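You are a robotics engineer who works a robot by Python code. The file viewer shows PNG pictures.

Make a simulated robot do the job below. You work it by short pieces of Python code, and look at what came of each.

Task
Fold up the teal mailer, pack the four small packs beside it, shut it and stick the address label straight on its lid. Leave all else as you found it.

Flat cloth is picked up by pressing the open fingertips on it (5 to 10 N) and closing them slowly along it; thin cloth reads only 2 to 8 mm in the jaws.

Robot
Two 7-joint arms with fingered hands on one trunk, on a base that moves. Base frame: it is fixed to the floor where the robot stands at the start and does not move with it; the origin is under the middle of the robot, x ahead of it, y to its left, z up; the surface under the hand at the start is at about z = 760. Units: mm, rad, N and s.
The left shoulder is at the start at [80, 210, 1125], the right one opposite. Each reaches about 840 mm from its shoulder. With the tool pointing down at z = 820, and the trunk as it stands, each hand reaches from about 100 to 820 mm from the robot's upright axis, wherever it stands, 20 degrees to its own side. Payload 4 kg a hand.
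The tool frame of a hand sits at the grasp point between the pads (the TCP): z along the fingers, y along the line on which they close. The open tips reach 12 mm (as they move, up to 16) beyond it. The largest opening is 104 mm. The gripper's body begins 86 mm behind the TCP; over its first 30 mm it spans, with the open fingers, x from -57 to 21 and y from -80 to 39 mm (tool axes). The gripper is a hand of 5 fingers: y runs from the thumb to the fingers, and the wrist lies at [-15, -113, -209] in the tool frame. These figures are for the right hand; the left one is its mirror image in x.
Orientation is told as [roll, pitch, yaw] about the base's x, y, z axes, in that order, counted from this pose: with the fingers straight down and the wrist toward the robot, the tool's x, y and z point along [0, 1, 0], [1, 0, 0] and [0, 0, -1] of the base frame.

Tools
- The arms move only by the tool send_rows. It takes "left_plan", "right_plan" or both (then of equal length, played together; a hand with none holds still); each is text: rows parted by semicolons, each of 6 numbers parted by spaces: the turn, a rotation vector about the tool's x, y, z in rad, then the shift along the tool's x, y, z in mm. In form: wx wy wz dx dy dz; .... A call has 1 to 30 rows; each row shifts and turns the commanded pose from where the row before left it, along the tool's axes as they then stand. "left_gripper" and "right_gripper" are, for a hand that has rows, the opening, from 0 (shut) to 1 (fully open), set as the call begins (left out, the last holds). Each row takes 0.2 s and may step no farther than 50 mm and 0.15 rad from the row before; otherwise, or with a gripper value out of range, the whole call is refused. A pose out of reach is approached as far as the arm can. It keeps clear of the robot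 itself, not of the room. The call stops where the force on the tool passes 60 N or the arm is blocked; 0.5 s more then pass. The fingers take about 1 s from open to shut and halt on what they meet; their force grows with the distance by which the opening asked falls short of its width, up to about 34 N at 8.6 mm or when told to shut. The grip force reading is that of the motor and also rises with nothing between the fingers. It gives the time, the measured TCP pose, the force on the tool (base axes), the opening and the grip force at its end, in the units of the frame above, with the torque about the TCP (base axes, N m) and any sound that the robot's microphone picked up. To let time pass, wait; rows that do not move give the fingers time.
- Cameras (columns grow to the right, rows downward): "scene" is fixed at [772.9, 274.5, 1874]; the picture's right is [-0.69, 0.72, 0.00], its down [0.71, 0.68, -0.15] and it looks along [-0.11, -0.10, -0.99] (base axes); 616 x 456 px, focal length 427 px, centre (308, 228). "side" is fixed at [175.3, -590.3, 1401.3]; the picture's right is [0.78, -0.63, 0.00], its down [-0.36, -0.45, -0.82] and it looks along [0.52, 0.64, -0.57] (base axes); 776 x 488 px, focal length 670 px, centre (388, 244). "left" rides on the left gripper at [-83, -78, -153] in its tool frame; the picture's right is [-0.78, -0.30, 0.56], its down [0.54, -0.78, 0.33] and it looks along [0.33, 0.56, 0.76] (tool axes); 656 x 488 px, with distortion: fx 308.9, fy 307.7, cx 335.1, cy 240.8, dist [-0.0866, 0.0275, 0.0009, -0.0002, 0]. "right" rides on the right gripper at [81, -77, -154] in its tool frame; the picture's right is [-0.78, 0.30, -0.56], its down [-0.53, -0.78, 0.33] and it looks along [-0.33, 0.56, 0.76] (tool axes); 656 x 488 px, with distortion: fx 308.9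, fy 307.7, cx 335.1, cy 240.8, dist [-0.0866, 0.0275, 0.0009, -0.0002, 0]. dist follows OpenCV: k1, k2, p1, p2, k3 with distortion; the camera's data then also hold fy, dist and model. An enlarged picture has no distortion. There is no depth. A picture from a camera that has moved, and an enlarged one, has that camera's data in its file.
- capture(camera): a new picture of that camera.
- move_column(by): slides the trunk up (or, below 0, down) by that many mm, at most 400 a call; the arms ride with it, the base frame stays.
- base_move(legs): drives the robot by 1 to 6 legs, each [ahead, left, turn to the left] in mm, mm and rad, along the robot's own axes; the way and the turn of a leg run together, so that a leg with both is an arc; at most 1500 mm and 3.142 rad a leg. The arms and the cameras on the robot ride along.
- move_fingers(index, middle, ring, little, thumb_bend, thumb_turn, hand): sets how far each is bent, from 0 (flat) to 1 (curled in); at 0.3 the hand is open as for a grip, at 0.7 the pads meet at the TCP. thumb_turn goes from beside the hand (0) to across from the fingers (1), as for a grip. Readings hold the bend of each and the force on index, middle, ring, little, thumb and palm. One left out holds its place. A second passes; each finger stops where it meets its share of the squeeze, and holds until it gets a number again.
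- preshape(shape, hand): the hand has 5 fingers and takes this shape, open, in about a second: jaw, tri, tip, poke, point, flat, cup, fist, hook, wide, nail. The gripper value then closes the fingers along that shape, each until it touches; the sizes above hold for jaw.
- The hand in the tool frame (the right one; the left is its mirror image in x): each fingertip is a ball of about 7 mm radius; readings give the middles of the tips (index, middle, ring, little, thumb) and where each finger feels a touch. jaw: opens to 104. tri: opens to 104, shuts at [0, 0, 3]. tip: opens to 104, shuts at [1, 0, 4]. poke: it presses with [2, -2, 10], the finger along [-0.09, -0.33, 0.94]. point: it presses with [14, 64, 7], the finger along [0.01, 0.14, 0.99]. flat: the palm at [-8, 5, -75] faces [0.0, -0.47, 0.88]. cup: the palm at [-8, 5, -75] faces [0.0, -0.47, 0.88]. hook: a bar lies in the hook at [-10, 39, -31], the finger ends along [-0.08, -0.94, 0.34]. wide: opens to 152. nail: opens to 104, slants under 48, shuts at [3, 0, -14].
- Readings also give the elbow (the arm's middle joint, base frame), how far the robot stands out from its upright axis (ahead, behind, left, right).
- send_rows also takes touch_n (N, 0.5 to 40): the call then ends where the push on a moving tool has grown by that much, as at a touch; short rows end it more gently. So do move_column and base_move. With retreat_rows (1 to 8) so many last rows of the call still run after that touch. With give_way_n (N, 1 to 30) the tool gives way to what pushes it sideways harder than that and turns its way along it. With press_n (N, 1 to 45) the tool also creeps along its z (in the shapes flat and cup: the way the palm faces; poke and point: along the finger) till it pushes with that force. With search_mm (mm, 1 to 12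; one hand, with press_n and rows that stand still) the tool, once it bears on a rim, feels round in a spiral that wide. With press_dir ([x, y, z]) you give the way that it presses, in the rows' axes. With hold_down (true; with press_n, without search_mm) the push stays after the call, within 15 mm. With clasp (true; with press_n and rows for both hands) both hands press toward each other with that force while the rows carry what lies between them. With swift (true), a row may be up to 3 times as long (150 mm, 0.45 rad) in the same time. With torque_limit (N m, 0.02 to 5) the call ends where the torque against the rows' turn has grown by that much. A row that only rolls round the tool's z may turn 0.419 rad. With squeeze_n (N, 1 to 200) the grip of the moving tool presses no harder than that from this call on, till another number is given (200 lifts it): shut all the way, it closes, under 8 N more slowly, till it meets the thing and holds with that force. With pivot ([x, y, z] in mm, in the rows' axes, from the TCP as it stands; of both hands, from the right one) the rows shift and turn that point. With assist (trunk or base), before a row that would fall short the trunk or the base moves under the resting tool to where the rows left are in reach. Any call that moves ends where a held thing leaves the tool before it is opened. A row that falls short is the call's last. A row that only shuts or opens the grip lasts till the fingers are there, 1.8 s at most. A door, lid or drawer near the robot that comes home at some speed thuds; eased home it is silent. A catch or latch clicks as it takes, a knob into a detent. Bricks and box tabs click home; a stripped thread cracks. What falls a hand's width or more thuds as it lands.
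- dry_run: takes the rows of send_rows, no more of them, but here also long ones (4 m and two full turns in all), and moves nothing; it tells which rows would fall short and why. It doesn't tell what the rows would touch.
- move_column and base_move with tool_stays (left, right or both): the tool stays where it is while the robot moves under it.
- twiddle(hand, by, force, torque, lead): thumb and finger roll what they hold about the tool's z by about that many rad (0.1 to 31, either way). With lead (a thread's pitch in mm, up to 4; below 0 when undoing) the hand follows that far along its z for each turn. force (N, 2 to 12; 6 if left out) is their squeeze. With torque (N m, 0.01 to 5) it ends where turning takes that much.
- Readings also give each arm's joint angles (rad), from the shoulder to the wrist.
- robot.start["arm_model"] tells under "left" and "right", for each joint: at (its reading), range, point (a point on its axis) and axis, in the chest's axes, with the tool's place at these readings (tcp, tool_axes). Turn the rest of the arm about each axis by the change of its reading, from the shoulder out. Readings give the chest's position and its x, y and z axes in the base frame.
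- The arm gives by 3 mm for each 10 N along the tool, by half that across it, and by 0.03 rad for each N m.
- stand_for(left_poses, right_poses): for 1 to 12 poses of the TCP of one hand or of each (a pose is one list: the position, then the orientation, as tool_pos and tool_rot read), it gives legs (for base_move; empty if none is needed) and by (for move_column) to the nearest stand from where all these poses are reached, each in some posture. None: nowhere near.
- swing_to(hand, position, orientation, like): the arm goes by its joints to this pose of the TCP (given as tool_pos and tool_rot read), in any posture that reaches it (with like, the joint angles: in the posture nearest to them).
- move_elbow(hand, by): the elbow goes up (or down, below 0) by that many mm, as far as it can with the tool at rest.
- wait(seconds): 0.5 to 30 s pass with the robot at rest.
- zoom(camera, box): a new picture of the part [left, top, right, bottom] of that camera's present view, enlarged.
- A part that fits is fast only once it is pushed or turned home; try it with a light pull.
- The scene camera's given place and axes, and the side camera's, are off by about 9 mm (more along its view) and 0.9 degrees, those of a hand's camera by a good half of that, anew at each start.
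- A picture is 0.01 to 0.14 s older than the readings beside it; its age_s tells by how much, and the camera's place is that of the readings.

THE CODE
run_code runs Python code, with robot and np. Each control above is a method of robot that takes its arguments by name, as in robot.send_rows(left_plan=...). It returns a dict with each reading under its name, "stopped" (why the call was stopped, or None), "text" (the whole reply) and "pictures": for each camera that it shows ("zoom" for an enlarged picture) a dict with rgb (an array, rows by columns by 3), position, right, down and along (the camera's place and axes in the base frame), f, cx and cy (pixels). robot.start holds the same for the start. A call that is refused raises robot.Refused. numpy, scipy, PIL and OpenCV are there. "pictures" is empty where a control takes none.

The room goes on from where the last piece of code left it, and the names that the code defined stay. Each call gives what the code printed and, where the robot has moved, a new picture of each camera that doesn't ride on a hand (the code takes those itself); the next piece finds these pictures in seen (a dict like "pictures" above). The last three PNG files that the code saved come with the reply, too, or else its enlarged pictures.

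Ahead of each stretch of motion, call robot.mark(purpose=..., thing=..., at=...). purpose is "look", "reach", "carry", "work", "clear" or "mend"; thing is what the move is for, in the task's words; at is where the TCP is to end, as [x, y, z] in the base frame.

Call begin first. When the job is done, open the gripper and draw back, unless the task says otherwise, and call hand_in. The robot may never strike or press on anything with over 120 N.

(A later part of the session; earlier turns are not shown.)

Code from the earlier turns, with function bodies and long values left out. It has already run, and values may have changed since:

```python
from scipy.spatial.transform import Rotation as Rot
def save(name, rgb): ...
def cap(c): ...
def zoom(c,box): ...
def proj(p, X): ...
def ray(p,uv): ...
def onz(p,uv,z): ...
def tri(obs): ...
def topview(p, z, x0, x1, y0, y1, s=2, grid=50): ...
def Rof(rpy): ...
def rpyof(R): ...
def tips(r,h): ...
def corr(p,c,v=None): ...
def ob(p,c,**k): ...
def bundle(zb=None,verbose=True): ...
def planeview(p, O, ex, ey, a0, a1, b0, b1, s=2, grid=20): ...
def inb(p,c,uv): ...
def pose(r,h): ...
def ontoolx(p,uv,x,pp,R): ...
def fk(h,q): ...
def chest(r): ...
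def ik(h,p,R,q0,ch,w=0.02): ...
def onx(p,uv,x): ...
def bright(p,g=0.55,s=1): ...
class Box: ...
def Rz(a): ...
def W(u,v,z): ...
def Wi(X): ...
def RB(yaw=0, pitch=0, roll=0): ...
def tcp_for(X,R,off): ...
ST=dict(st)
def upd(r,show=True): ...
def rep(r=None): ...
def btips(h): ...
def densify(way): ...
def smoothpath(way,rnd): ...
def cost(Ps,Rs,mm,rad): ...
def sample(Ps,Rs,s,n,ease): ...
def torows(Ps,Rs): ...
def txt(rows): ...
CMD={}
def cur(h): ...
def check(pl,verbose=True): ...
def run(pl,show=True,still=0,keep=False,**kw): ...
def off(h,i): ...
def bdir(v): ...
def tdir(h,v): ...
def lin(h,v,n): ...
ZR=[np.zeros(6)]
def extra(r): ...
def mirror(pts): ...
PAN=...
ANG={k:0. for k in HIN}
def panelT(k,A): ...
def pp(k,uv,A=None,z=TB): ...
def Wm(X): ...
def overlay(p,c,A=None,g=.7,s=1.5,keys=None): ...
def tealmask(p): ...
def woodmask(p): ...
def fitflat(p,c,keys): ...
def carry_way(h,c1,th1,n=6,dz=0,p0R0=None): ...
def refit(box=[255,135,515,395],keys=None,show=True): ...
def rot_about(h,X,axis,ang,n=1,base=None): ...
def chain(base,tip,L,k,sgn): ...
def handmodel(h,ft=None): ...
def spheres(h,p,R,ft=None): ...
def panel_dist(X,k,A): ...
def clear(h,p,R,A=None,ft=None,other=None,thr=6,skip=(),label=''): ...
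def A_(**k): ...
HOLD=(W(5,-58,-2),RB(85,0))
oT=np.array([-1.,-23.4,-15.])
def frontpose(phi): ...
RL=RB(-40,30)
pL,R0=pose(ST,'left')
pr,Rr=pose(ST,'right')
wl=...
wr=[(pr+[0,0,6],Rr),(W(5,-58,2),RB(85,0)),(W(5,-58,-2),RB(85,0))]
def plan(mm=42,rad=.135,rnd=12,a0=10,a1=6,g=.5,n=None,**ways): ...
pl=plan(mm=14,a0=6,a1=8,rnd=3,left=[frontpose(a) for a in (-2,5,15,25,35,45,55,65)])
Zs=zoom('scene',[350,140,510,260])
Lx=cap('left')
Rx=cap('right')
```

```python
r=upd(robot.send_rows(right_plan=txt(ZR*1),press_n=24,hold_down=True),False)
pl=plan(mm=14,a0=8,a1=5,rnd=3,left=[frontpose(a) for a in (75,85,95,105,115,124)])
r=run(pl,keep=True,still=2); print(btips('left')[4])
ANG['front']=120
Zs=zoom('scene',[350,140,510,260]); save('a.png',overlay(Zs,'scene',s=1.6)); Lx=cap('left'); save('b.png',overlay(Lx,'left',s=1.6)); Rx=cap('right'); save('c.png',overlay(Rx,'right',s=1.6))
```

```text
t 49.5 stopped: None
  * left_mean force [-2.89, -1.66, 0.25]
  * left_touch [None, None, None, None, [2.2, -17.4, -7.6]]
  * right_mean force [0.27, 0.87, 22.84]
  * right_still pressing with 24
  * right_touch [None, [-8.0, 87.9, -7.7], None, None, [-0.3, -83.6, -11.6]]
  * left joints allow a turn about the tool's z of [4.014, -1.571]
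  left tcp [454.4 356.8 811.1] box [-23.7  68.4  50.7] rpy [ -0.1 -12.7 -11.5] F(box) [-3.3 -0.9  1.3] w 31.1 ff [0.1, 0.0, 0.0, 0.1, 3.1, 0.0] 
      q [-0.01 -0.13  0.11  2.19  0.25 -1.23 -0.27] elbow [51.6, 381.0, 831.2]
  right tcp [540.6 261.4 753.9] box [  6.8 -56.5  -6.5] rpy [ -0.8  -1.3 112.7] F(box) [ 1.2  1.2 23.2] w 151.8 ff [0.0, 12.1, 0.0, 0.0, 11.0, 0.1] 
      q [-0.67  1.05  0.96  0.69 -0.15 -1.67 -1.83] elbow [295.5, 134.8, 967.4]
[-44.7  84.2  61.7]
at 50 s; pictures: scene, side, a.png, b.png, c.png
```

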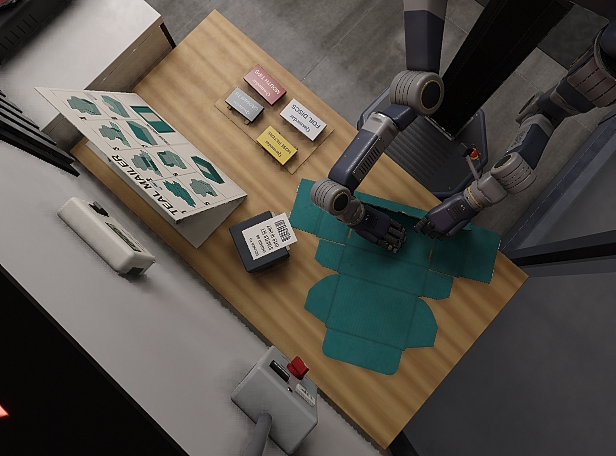

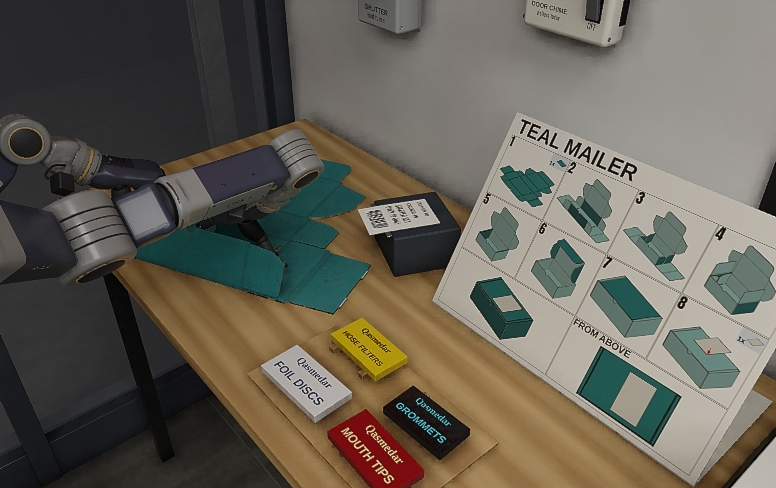

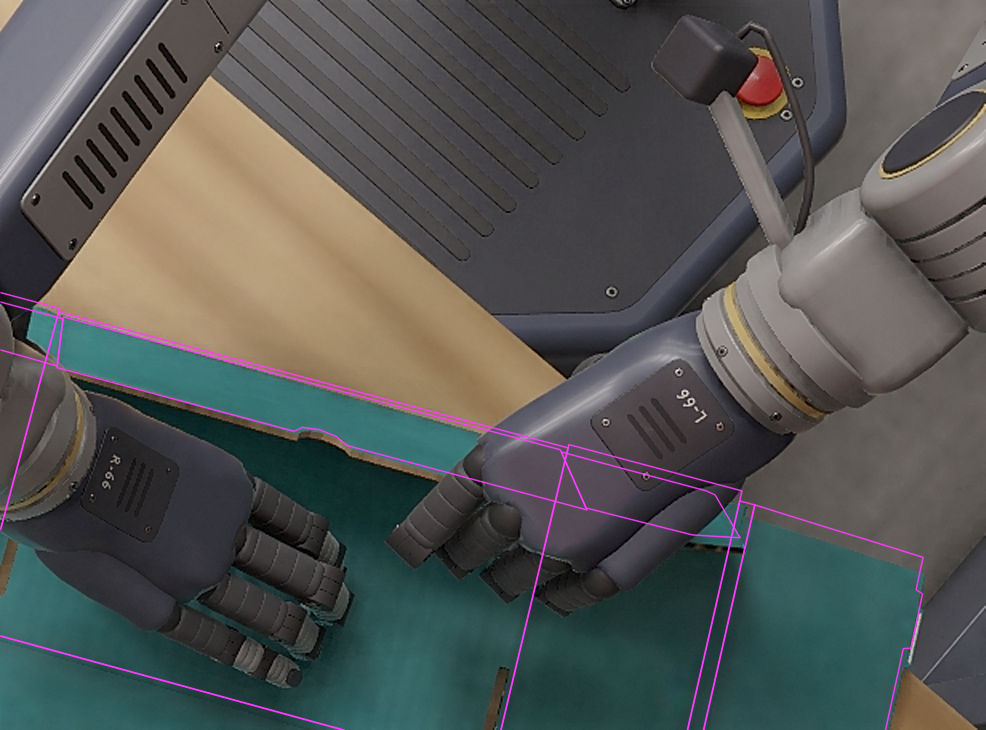

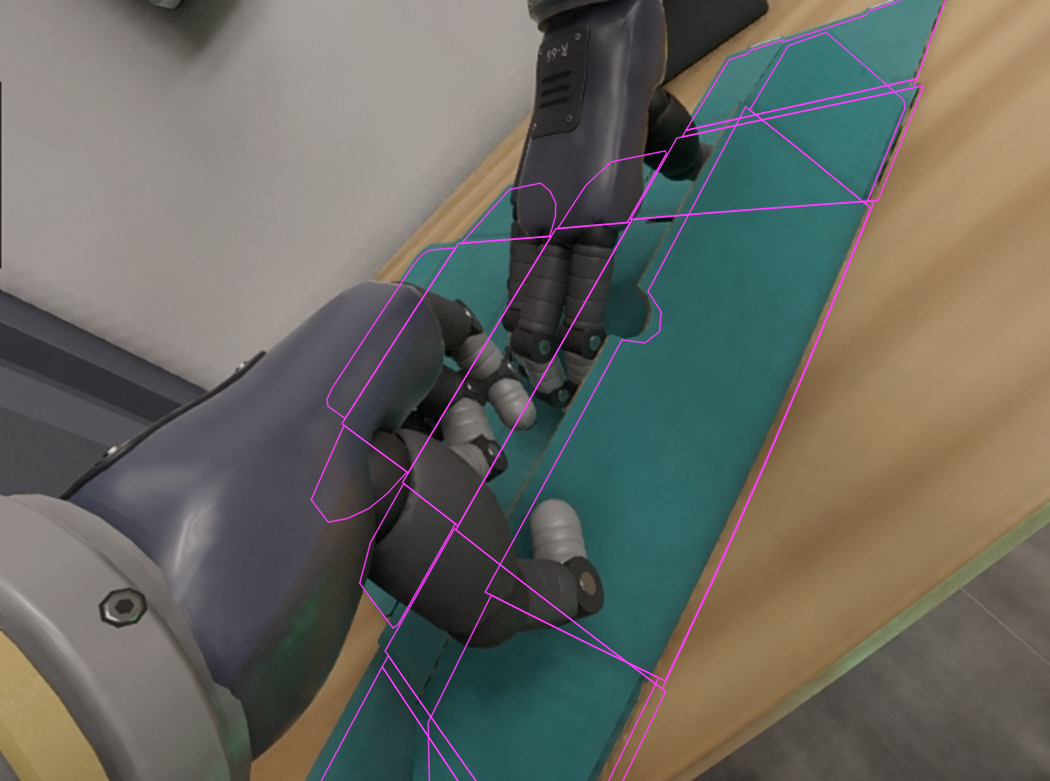

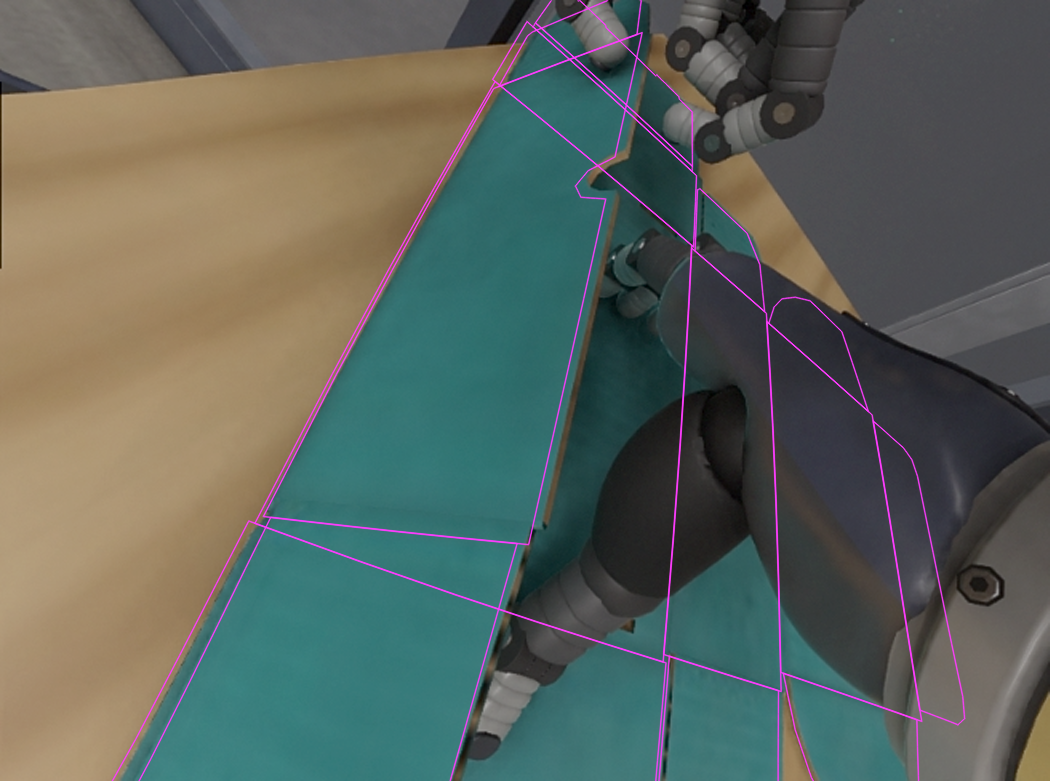

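```python
robot.mark(purpose='clear',thing='teal mailer front wall',at=list(frontpose(70)[0]+[0,0,12]))
p70,R70=frontpose(72)
pl=plan(mm=18,a0=8,a1=8,rnd=3,left=[frontpose(110),frontpose(95),(p70+[0,0,10],RB(-40,12))])
r=run(pl); print(btips('left')[4])
refit(keys=[k for k in PAN if k not in('front','efL','efR')],show=False)
ANG['front']=90
Zs=zoom('scene',[350,140,510,260]); save('a.png',overlay(Zs,'scene',s=1.6)); Lx=cap('left'); save('b.png',overlay(Lx,'left',s=1.6)); Rx=cap('right'); save('c.png',overlay(Rx,'right',s=1.6))
```

```text
t 51.5 stopped: None
  * left_touch [None, None, None, None, [1.4, -18.0, -16.0]]
  * right_still pressing with 24
  * right_touch [None, [-7.9, 87.7, -6.3], None, None, [-0.2, -85.5, -11.2]]
  * left joints allow a turn about the tool's z of [1.222, -1.222]
  left tcp [406.3 331.6 818.8] box [-78.   69.1  58.4] rpy [ -0.1 -12.5 -11.4] F(box) [ 0.1  0.5 -0.6] w 31.4 ff [0.1, 0.0, 0.0, 0.1, 0.9, 0.0] 
      q [-0.06 -0.31  0.03  2.35  0.14 -1.18 -0.16] elbow [0.5, 388.1, 845.2]
  right tcp [540.4 261.4 753.9] box [  6.6 -56.4  -6.5] rpy [ -0.8  -1.5 112.7] F(box) [-0.3  0.9 24.2] w 151.8 ff [0.1, 12.9, 0.0, 0.1, 10.4, 0.0] 
      q [-0.67  1.05  0.96  0.69 -0.15 -1.68 -1.84] elbow [295.5, 134.8, 967.4]
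[-99.7  83.4  67.6]
fit [509.3 309.5] 27.66 median 1.02 1422
at 52 s; pictures: scene, side, a.png, b.png, c.png
```

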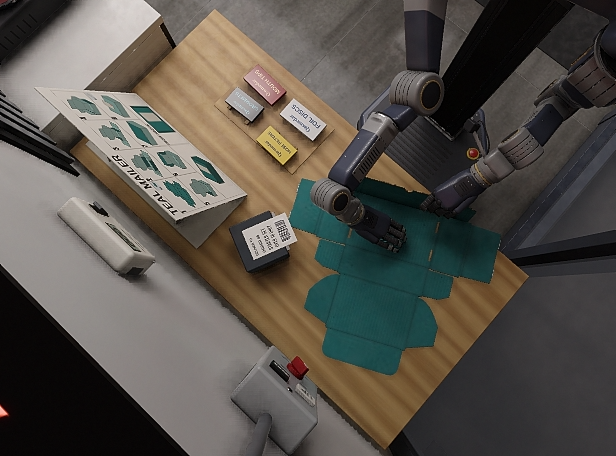

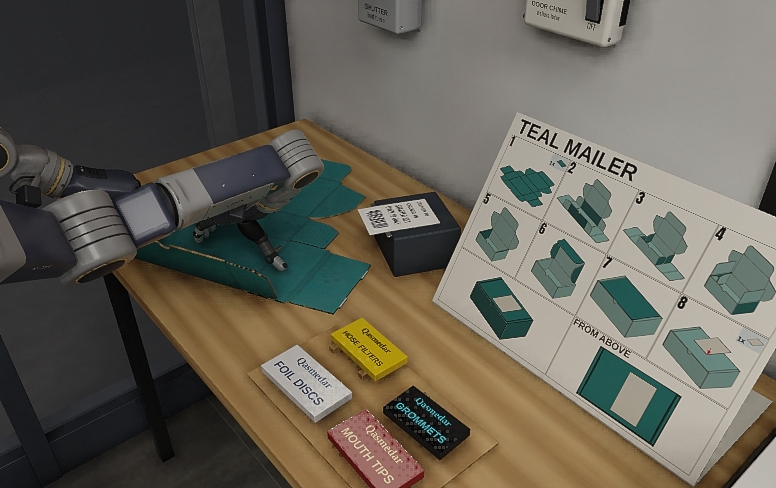

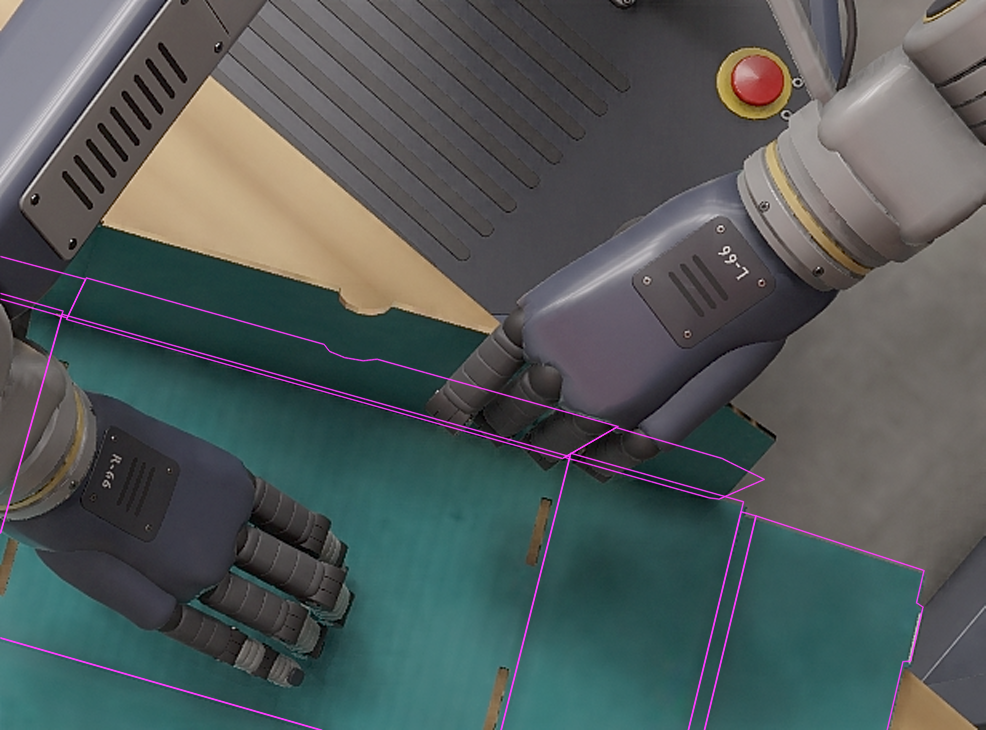

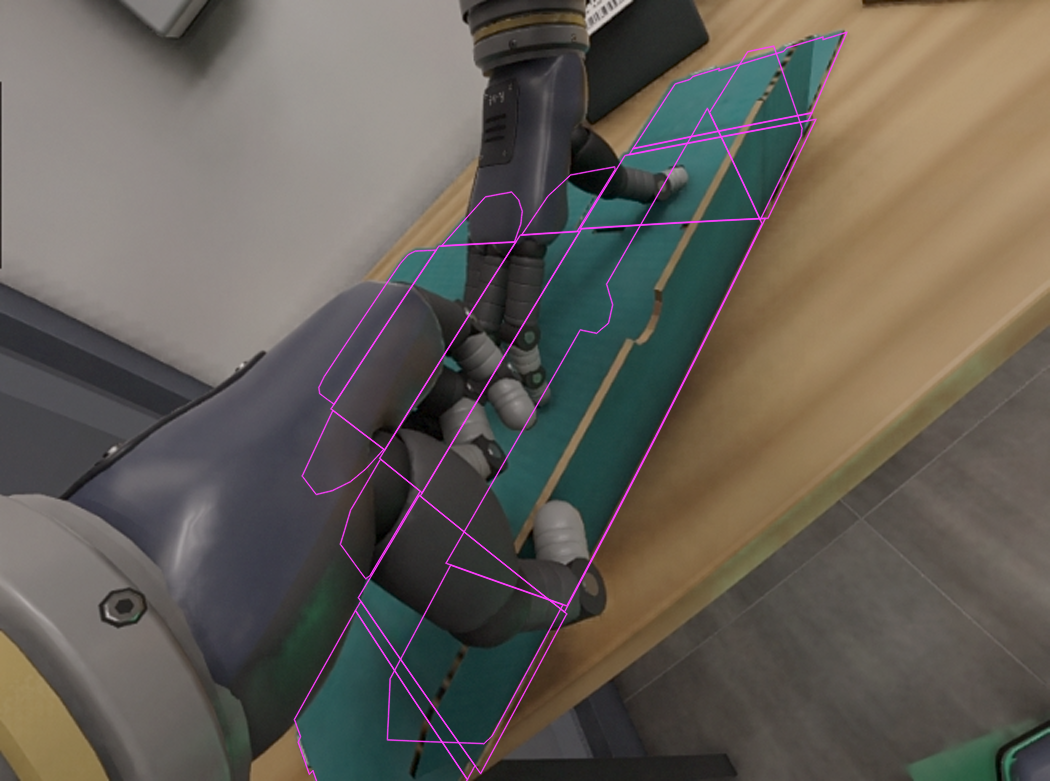

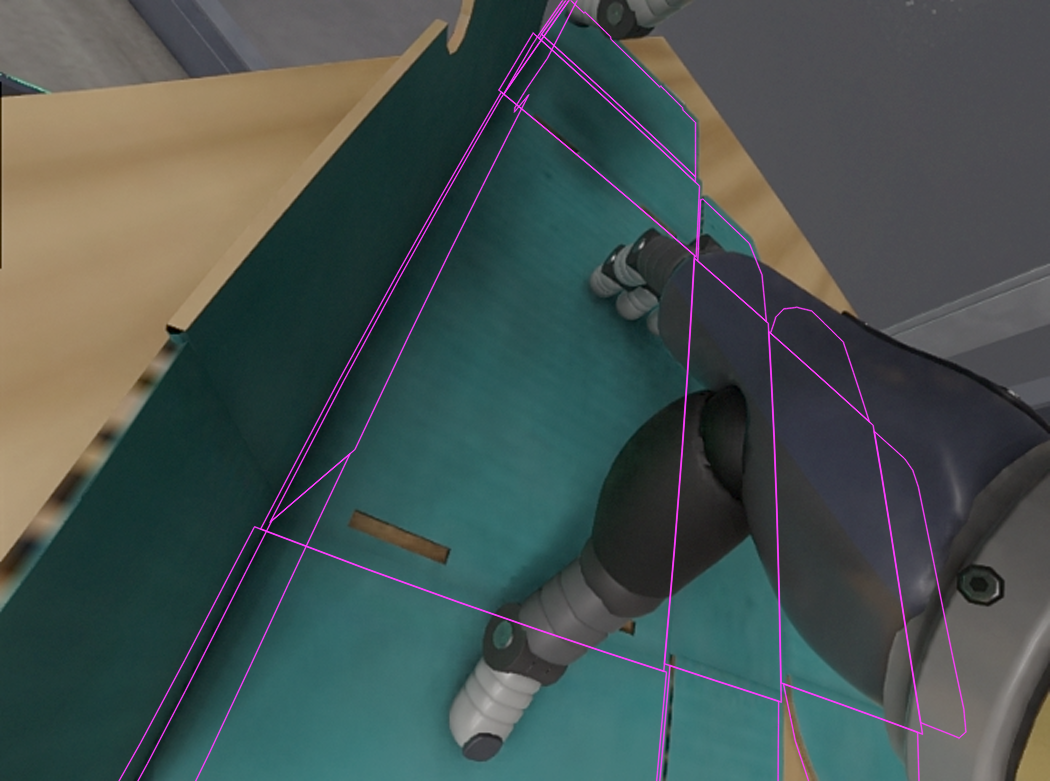

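```python
def frontpose(phi,v=85):
    f=np.radians(phi); r=np.interp(phi,[0,40,120],[60,61,63]); d=9.6
    X=W(-71.5-r*np.cos(f)-d*np.sin(f),v,1.35+r*np.sin(f)-d*np.cos(f)); R=RB(-40,np.interp(phi,[0,90,170],[30,12,5]))
    return tcp_for(X,R,oT),R
for du in (0,22):
  p,R=pose(ST,'right'); H=(p+bdir([du,0,0]),R)
  for phi in (130,145,160,170):
    clear('right',*H,A_(front=phi),other=frontpose(phi),skip=('base','oR'),label=(du,phi)); 
for phi in (130,145,160,170): clear('left',*frontpose(phi),A_(front=phi),other=H,label=phi)
```

```text
(0, 130) hands 22 (middle-index) {'index_tip/table': 2, 'middle_tip/table': 2, 'thumb_tip/table': -1}
(0, 145) hands 14 (middle-index) {'index/front': 2, 'thumb/front': 3, 'thumb/efR': 0, 'index_tip/table': 2, 'middle_tip/table': 2, 'thumb_tip/table': -1}
(0, 160) hands 8 (middle-index) {'index/front': -6, 'thumb/efR': -6, 'index_tip/table': 2, 'middle_tip/table': 2, 'thumb_tip/table': -1}
(0, 170) hands 4 (ringf-index) {'index/front': -5, 'index_tip/front': -2, 'thumb/efR': -7, 'thumb_tip/efR': -4, 'index_tip/table': 2, 'middle_tip/table': 2, 'thumb_tip/table': -1}
(22, 130) hands 32 (index-index) {'index_tip/table': 2, 'middle_tip/table': 2, 'thumb_tip/table': -1}
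(22, 145) hands 21 (middle-index) {'index_tip/table': 2, 'middle_tip/table': 2, 'thumb_tip/table': -1}
(22, 160) hands 10 (middle-index) {'index_tip/table': 2, 'middle_tip/table': 2, 'thumb_tip/table': -1}
(22, 170) hands 4 (middle-index) {'index_tip/table': 2, 'middle_tip/table': 2, 'thumb_tip/table': -1}
130 hands 32 (index-index) {'thumb_tip/front': 0}
145 hands 21 (index-middle) {'thumb/front': 6, 'thumb_tip/front': 0}
160 hands 10 (index-middle) {'thumb/front': 4, 'thumb_tip/front': 0}
170 hands 4 (index-middle) {'thumb/front': 3, 'thumb_tip/front': 0}
at 52 s; pictures: none, as the robot has not moved
```

```python
pr,Rr=pose(ST,'right')
robot.mark(purpose='reach',thing='teal mailer base, held down',at=list(W(29,-70,-3)))
pl=plan(mm=20,rnd=4,right=[(pr+[0,0,4],Rr),(pr+bdir([3,-2,9]),Rr),(W(29,-70,2),RB(85,0)),(W(29,-70,-3),RB(85,0))],left=[(frontpose(50)[0]+[0,0,6],frontpose(60)[1])])
r=run(pl); print(btips('left')[4])
refit(keys=[k for k in PAN if k not in('front','efL','efR')],show=False)
ANG['front']=60
Zs=zoom('scene',[350,140,510,260]); save('a.png',overlay(Zs,'scene',s=1.6)); Lx=cap('left'); save('b.png',overlay(Lx,'left',s=1.6)); Rx=cap('right'); save('c.png',overlay(Rx,'right',s=1.6))
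```

```text
t 53.4 stopped: None
  * right_touch [None, [-10.2, 85.6, -5.7], None, None, [-1.4, -83.9, -8.3]]
  * left joints allow a turn about the tool's z of [1.396, -0.873]
  * right joints allow a turn about the tool's z of [3.142, -0.175]
  left tcp [393.4 323.8 803.1] box [-96.   66.5  42.7] rpy [  0.2 -17.5 -12.3] F(box) [0.5 0.5 0.1] w 31.5 ff [0.0, 0.1, 0.1, 0.0, 0.0, 0.0] 
      q [-0.07 -0.52  0.01  2.34  0.16 -0.88 -0.19] elbow [-56.6, 393.1, 875.8]
  right tcp [563.  260.6 757. ] box [ 24.9 -68.2  -3.4] rpy [  0.   -1.3 114. ] F(box) [-7.3 -0.2 19. ] w 151.7 ff [0.1, 15.8, 0.0, 0.0, 3.4, 0.1] 
      q [-0.54  1.15  0.92  0.43 -0.18 -1.59 -1.83] elbow [333.0, 113.8, 991.3]
[-117.7   82.2   50.5]
fit [513.1 309.2] 28.08 median 1.04 1466
at 53 s; pictures: scene, side, a.png, b.png, c.png
```

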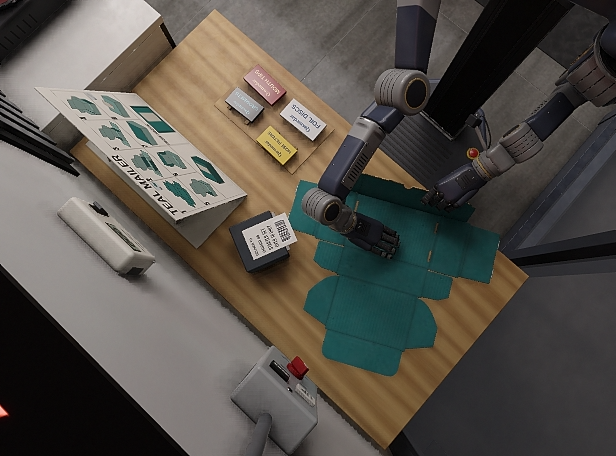

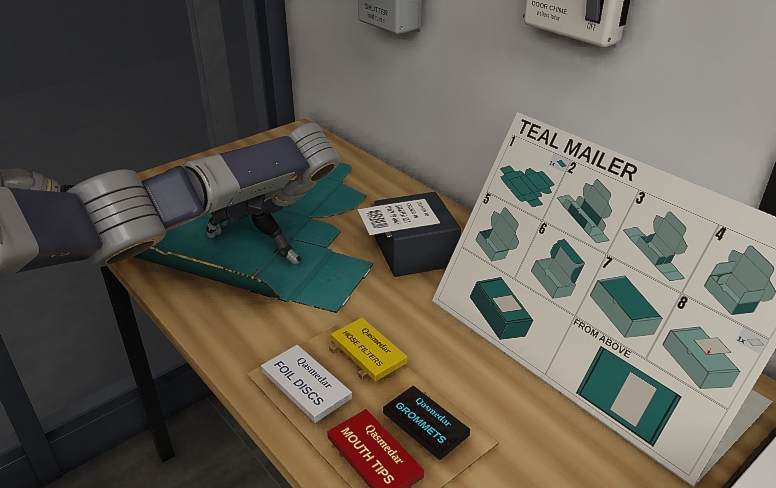

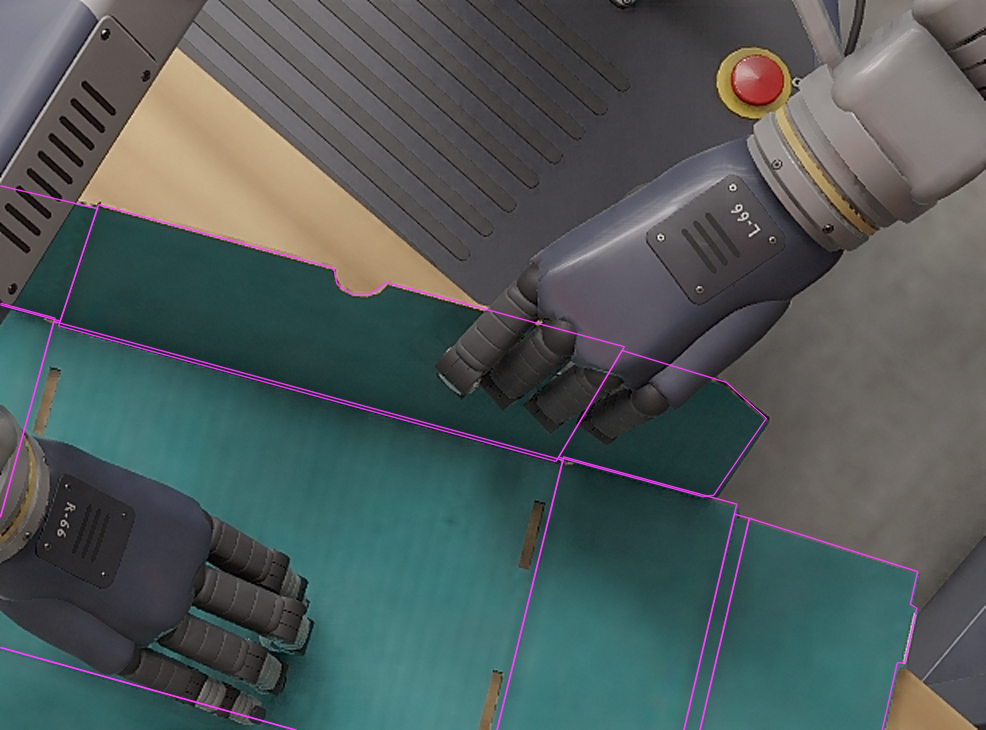

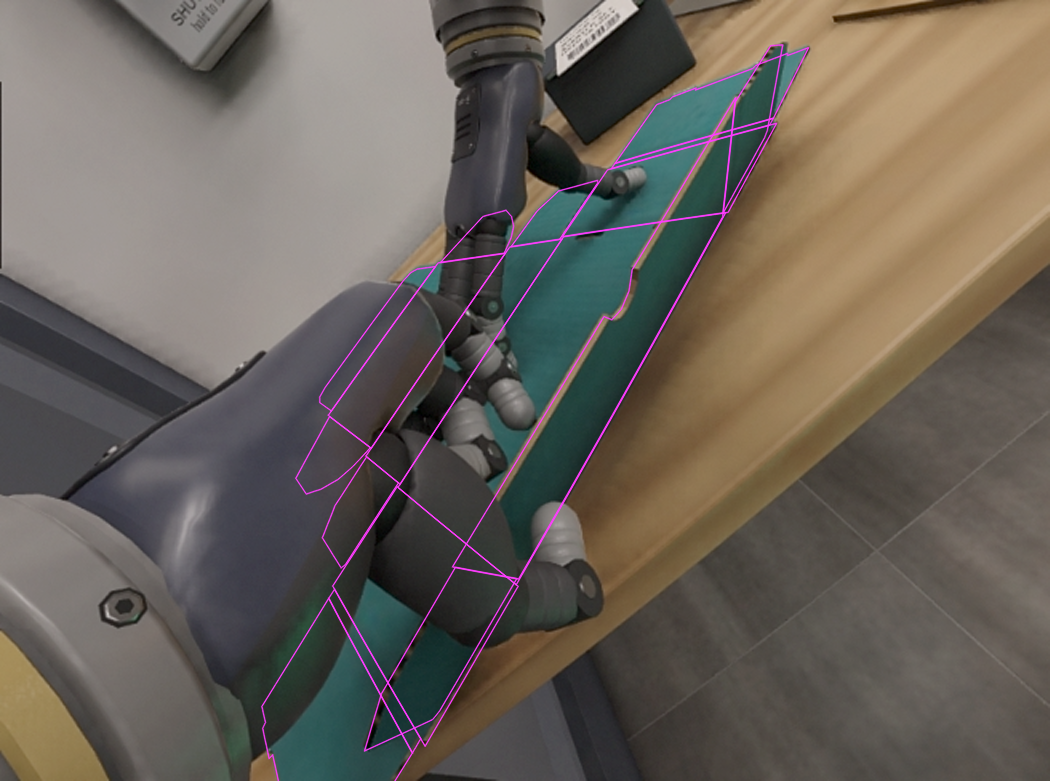

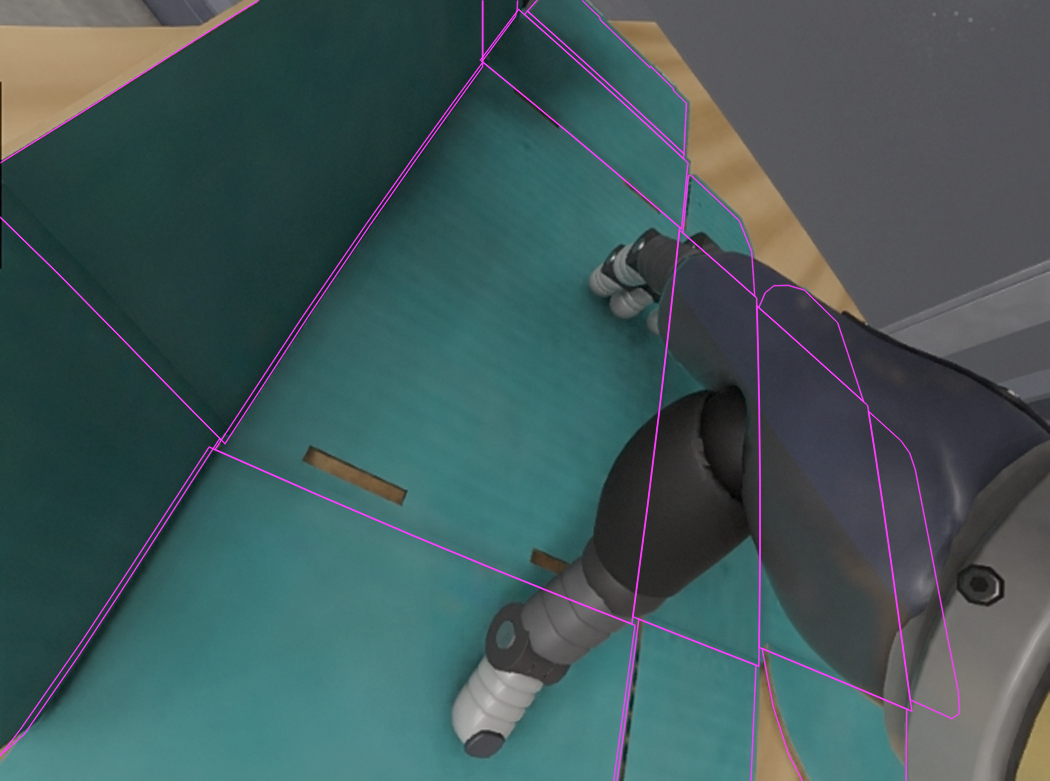

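```python
def cur(h):
    if h in CMD: return CMD[h]
    p,R=pose(ST,h); F=np.array(ST.get(h+'_ft_force'),float)
    if np.linalg.norm(F)>2.5:
        f=R.T@F; p=p-R@(f*np.array([.15,.15,.3])); R=Rot.from_rotvec(-.03*np.array(ST[h+'_wrist_torque'])).as_matrix()@R
    return p,R
for k in [k for k in ST if 'mean force' in k]: ST.pop(k)
print(Wi(cur('right')[0]))
for phi in (145,168): clear('left',*frontpose(phi),A_(front=phi),label=phi); clear('right',*pose(ST,'right'),A_(front=phi),other=frontpose(phi),skip=('base','oR'))
robot.mark(purpose='work',thing='teal mailer front wall',at=list(frontpose(170)[0]))
pl=plan(mm=18,a0=8,a1=4,rnd=3,left=[frontpose(a) for a in range(65,171,15)])
r=run(pl,keep=True,still=2); print(btips('left')[4])
ANG['front']=168; Lx=cap('left'); save('b.png',overlay(Lx,'left',s=1.6)); Rx=cap('right'); save('c.png',overlay(Rx,'right',s=1.6))
```

```text
[ 22.3  -66.29  -9.15]
145 hands 24 (index-middle) {'thumb/front': 6, 'thumb_tip/front': 1}
 hands 24 (middle-index) {'index_tip/table': 5, 'middle_tip/table': 4, 'thumb_tip/table': 2}
168 hands 11 (index-middle) {'thumb/front': 4, 'thumb_tip/front': 1}
 hands 11 (middle-index) {'index_tip/table': 5, 'middle_tip/table': 4, 'thumb_tip/table': 2}
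t 56.1 stopped: None
  * left_mean force [-18.75, -3.71, 28.85]
  * left_touch [None, None, None, None, [2.2, -14.9, -12.0]]
  * right_mean force [5.52, 1.59, 13.14]
  * right_touch [None, [-9.8, 87.4, -6.3], None, None, [0.5, -84.2, -9.3]]
  * left joints allow a turn about the tool's z of [3.665, -2.793]
  left tcp [484.  372.3 783.3] box [ 4.1 69.4 22.9] rpy [  0.2  -5.6 -12.3] F(box) [-17.5   4.4  29.4] w 32.6 ff [0.1, 0.0, 0.0, 0.0, 34.9, 0.1] 
      q [-0.02  0.05  0.16  2.    0.24 -1.35 -0.33] elbow [108.0, 381.3, 822.9]
  right tcp [567.1 259.7 755.3] box [ 24.4 -69.1  -5.1] rpy [ -0.2  -0.9 112.2] F(box) [ 6.   0.3 13. ] w 151.8 ff [0.0, 11.8, 0.0, 0.0, 1.6, 0.0] 
      q [-0.54  1.15  0.93  0.43 -0.18 -1.57 -1.81] elbow [334.1, 111.2, 990.9]
[-15.   83.3  38.7]
at 56 s; pictures: scene, side, b.png, c.png
```

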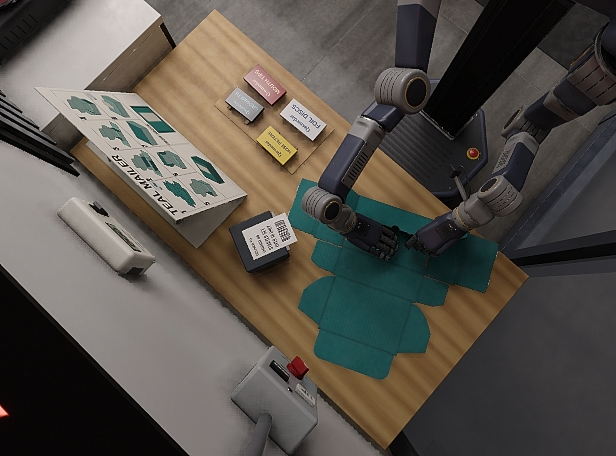

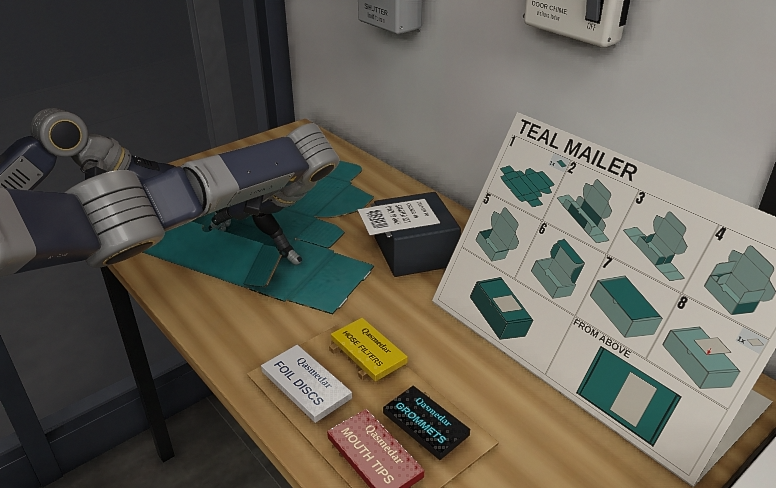

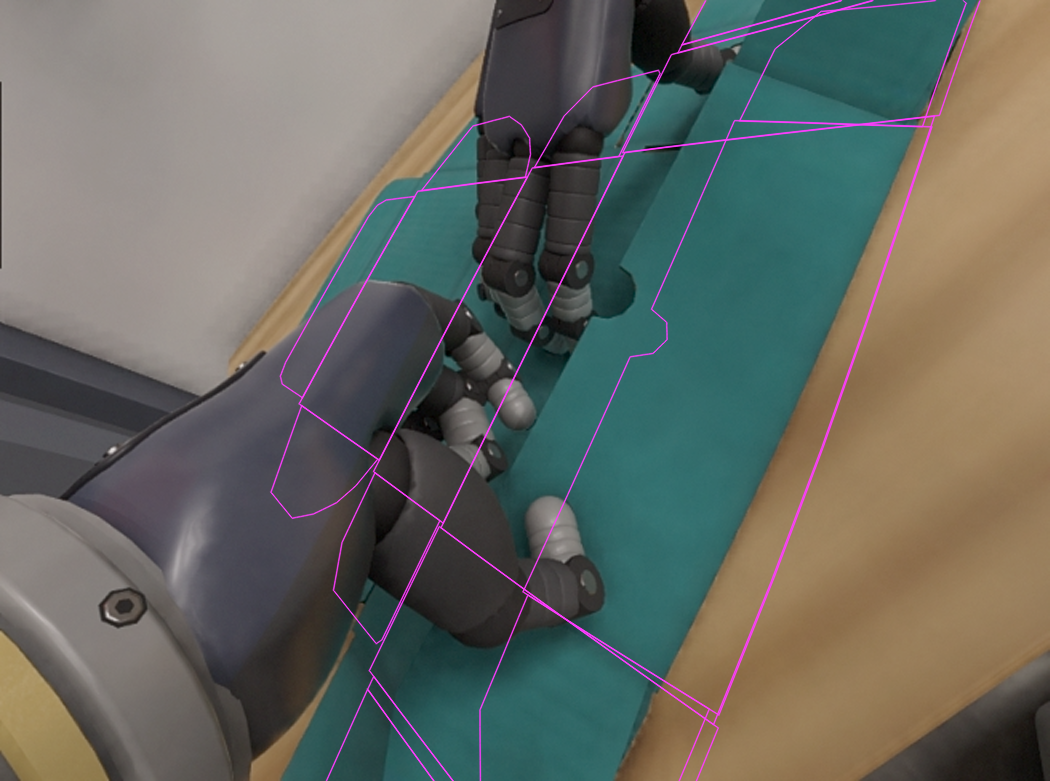

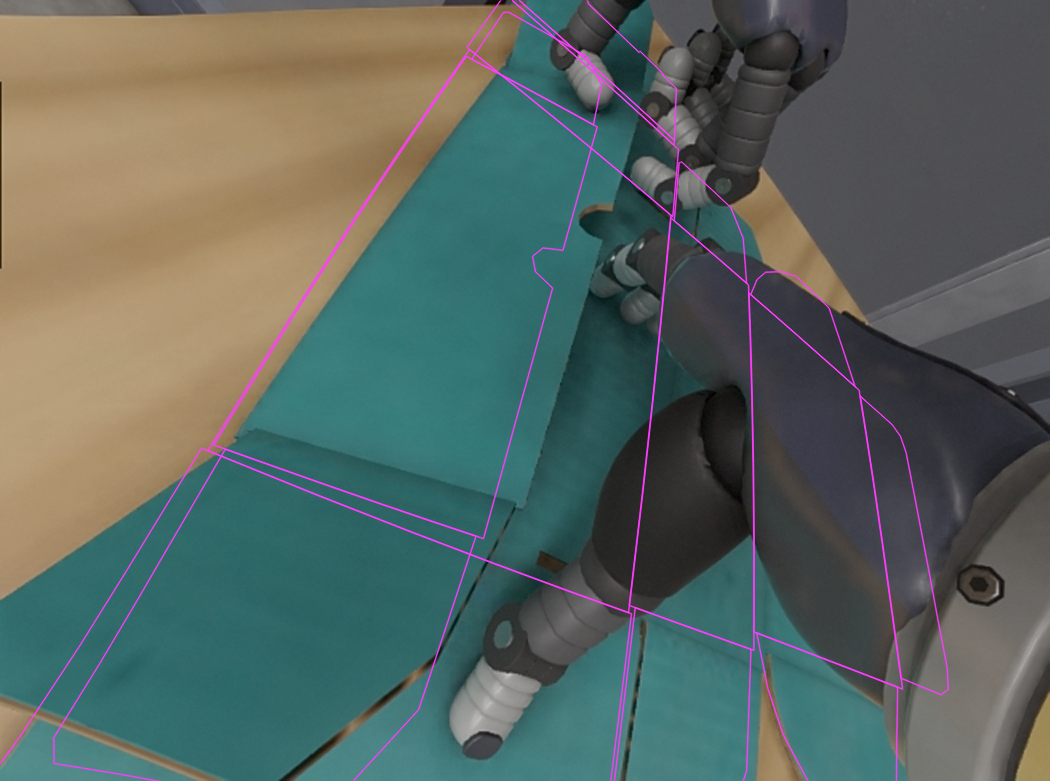

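```python
robot.mark(purpose='clear',thing='teal mailer front wall',at=list(frontpose(62)[0]+[0,0,14]))
pl=plan(mm=20,a0=8,a1=8,rnd=3,left=[frontpose(150),frontpose(130),frontpose(110),frontpose(90),(frontpose(62)[0]+[0,0,12],frontpose(80)[1])])
r=run(pl); print(btips('left')[4])
refit(keys=[k for k in PAN if k not in('front','efL','efR')],show=False)
ANG['front']=80
Zs=zoom('scene',[300,130,510,290]); save('a.png',overlay(Zs,'scene',s=1.6)); Lx=cap('left'); save('b.png',overlay(Lx,'left',s=1.6)); Rx=cap('right'); save('c.png',overlay(Rx,'right',s=1.6))
```

```text
t 58.6 stopped: None
  * left_touch [[-5.9, 17.9, -11.7], None, None, None, None]
  * right_touch [None, [-7.0, 86.5, -7.4], None, None, [0.1, -83.7, -10.5]]
  * left joints allow a turn about the tool's z of [1.222, -1.396]
  left tcp [403.1 328.7 814.5] box [-87.8  69.   54.1] rpy [  0.  -14.1 -12. ] F(box) [ 0.5 -0.1  0.5] w 32.4 ff [0.6, 0.1, 0.0, 0.1, 0.0, 0.1] 
      q [-0.08 -0.38  0.04  2.35  0.16 -1.09 -0.17] elbow [-20.0, 388.8, 853.9]
  right tcp [567.6 259.6 754.8] box [ 24.8 -69.4  -5.6] rpy [  0.2  -1.  112.8] F(box) [-1.5 -2.2 19.1] w 151.8 ff [0.1, 14.4, 0.1, 0.1, 3.9, 0.1] 
      q [-0.54  1.15  0.92  0.43 -0.18 -1.58 -1.82] elbow [332.5, 115.6, 990.0]
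[-108.4   85.    61.5]
fit [521.9 313.5] 24.76 median 1.09 1538
at 59 s; pictures: scene, side, a.png, b.png, c.png
```

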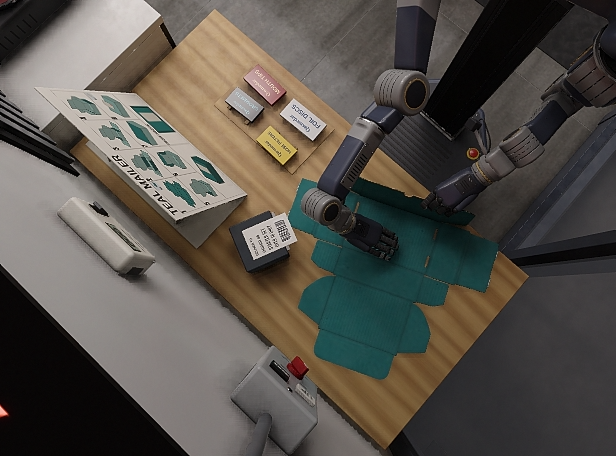

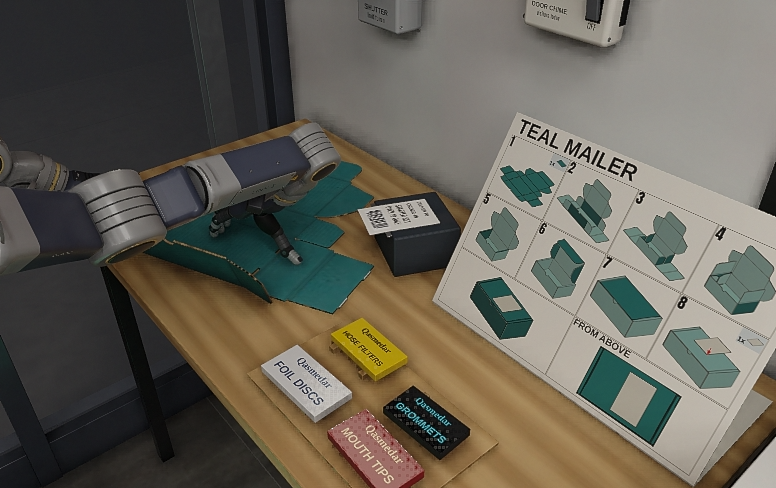

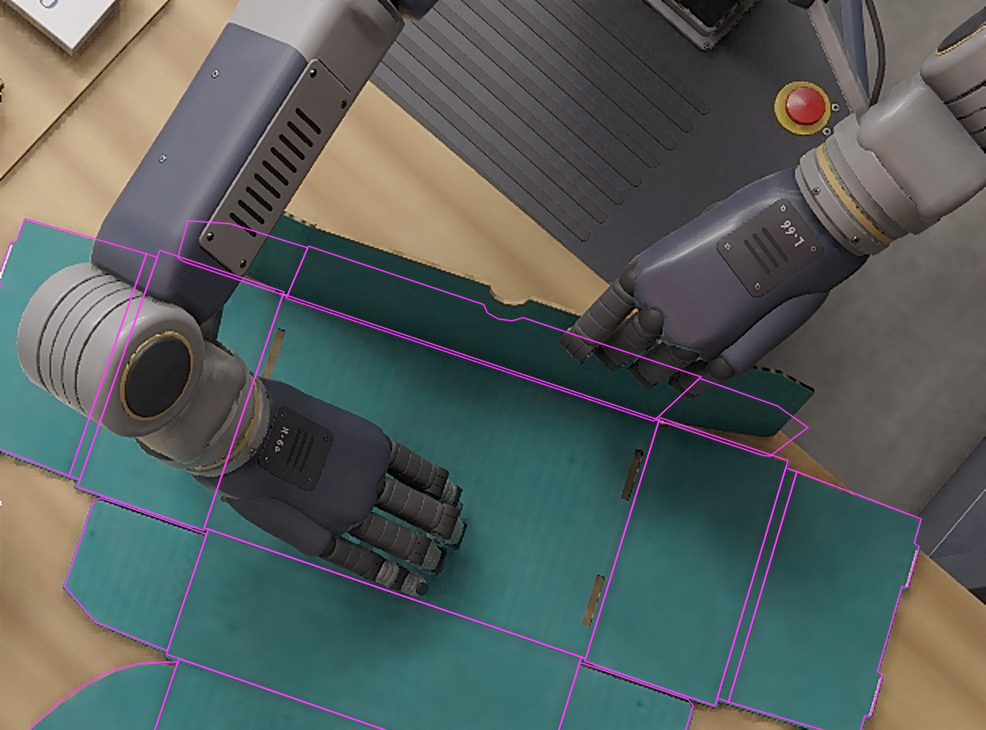

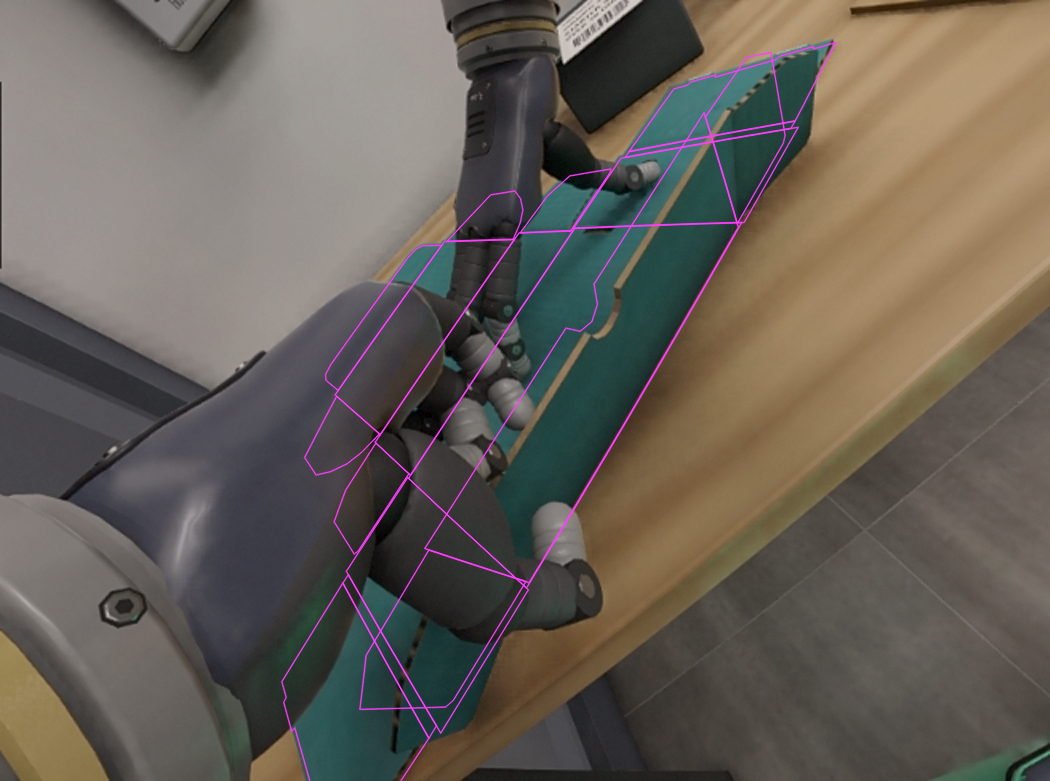

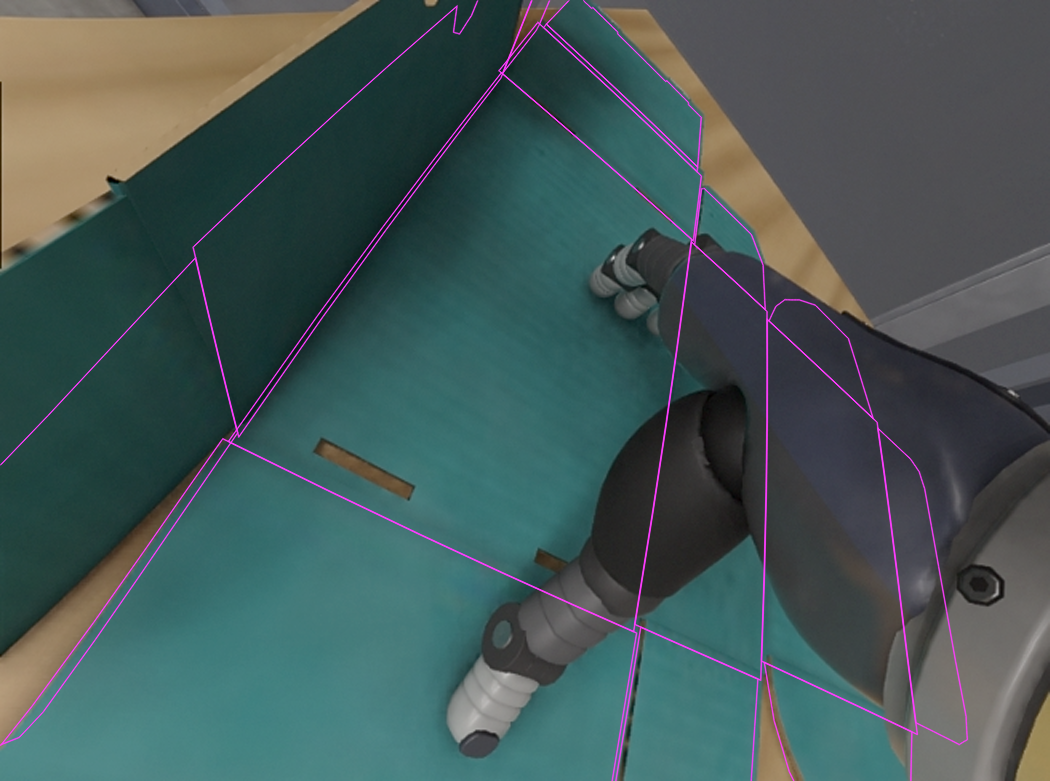

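```python
pL,R0=pose(ST,'left')
pl=plan(mm=25,rnd=6,left=[(pL+bdir([6,0,14]),R0),(pL+bdir([10,25,45]),R0)])
robot.mark(purpose='clear',thing='teal mailer front wall',at=list(pl['left'][0][-1]))
r=run(pl)
ANG.update(front=80,efL=-12,efR=-12)
Zs=zoom('scene',[300,130,510,290]); save('a.png',overlay(Zs,'scene',s=1.6)); Lx=cap('left'); save('b.png',overlay(Lx,'left',s=1.6)); Rx=cap('right'); save('c.png',overlay(Rx,'right',s=1.6))
```

```text
t 59.8 stopped: None
  * right_touch [None, [-7.0, 87.6, -6.2], None, None, [0.5, -84.1, -9.4]]
  * left joints allow a turn about the tool's z of [0.873, -1.222]
  left tcp [400.4 355.2 859.7] box [-92.8  88.8  99.3] rpy [  0.  -14.1 -12.1] F(box) [-0.7 -0.6  0. ] w 31.3 ff [0.0, 0.0, 0.0, 0.0, 0.2, 0.0] 
      q [-0.02 -0.23  0.17  2.45  0.31 -1.36 -0.26] elbow [21.1, 378.1, 836.8]
  right tcp [567.4 259.7 754.7] box [ 18.8 -67.9  -5.7] rpy [  0.   -1.1 112.8] F(box) [-1.9 -2.4 18.4] w 151.7 ff [0.0, 14.6, 0.0, 0.1, 4.0, 0.1] 
      q [-0.54  1.15  0.93  0.43 -0.18 -1.58 -1.82] elbow [332.5, 115.6, 990.0]
at 60 s; pictures: scene, side, a.png, b.png, c.png
```

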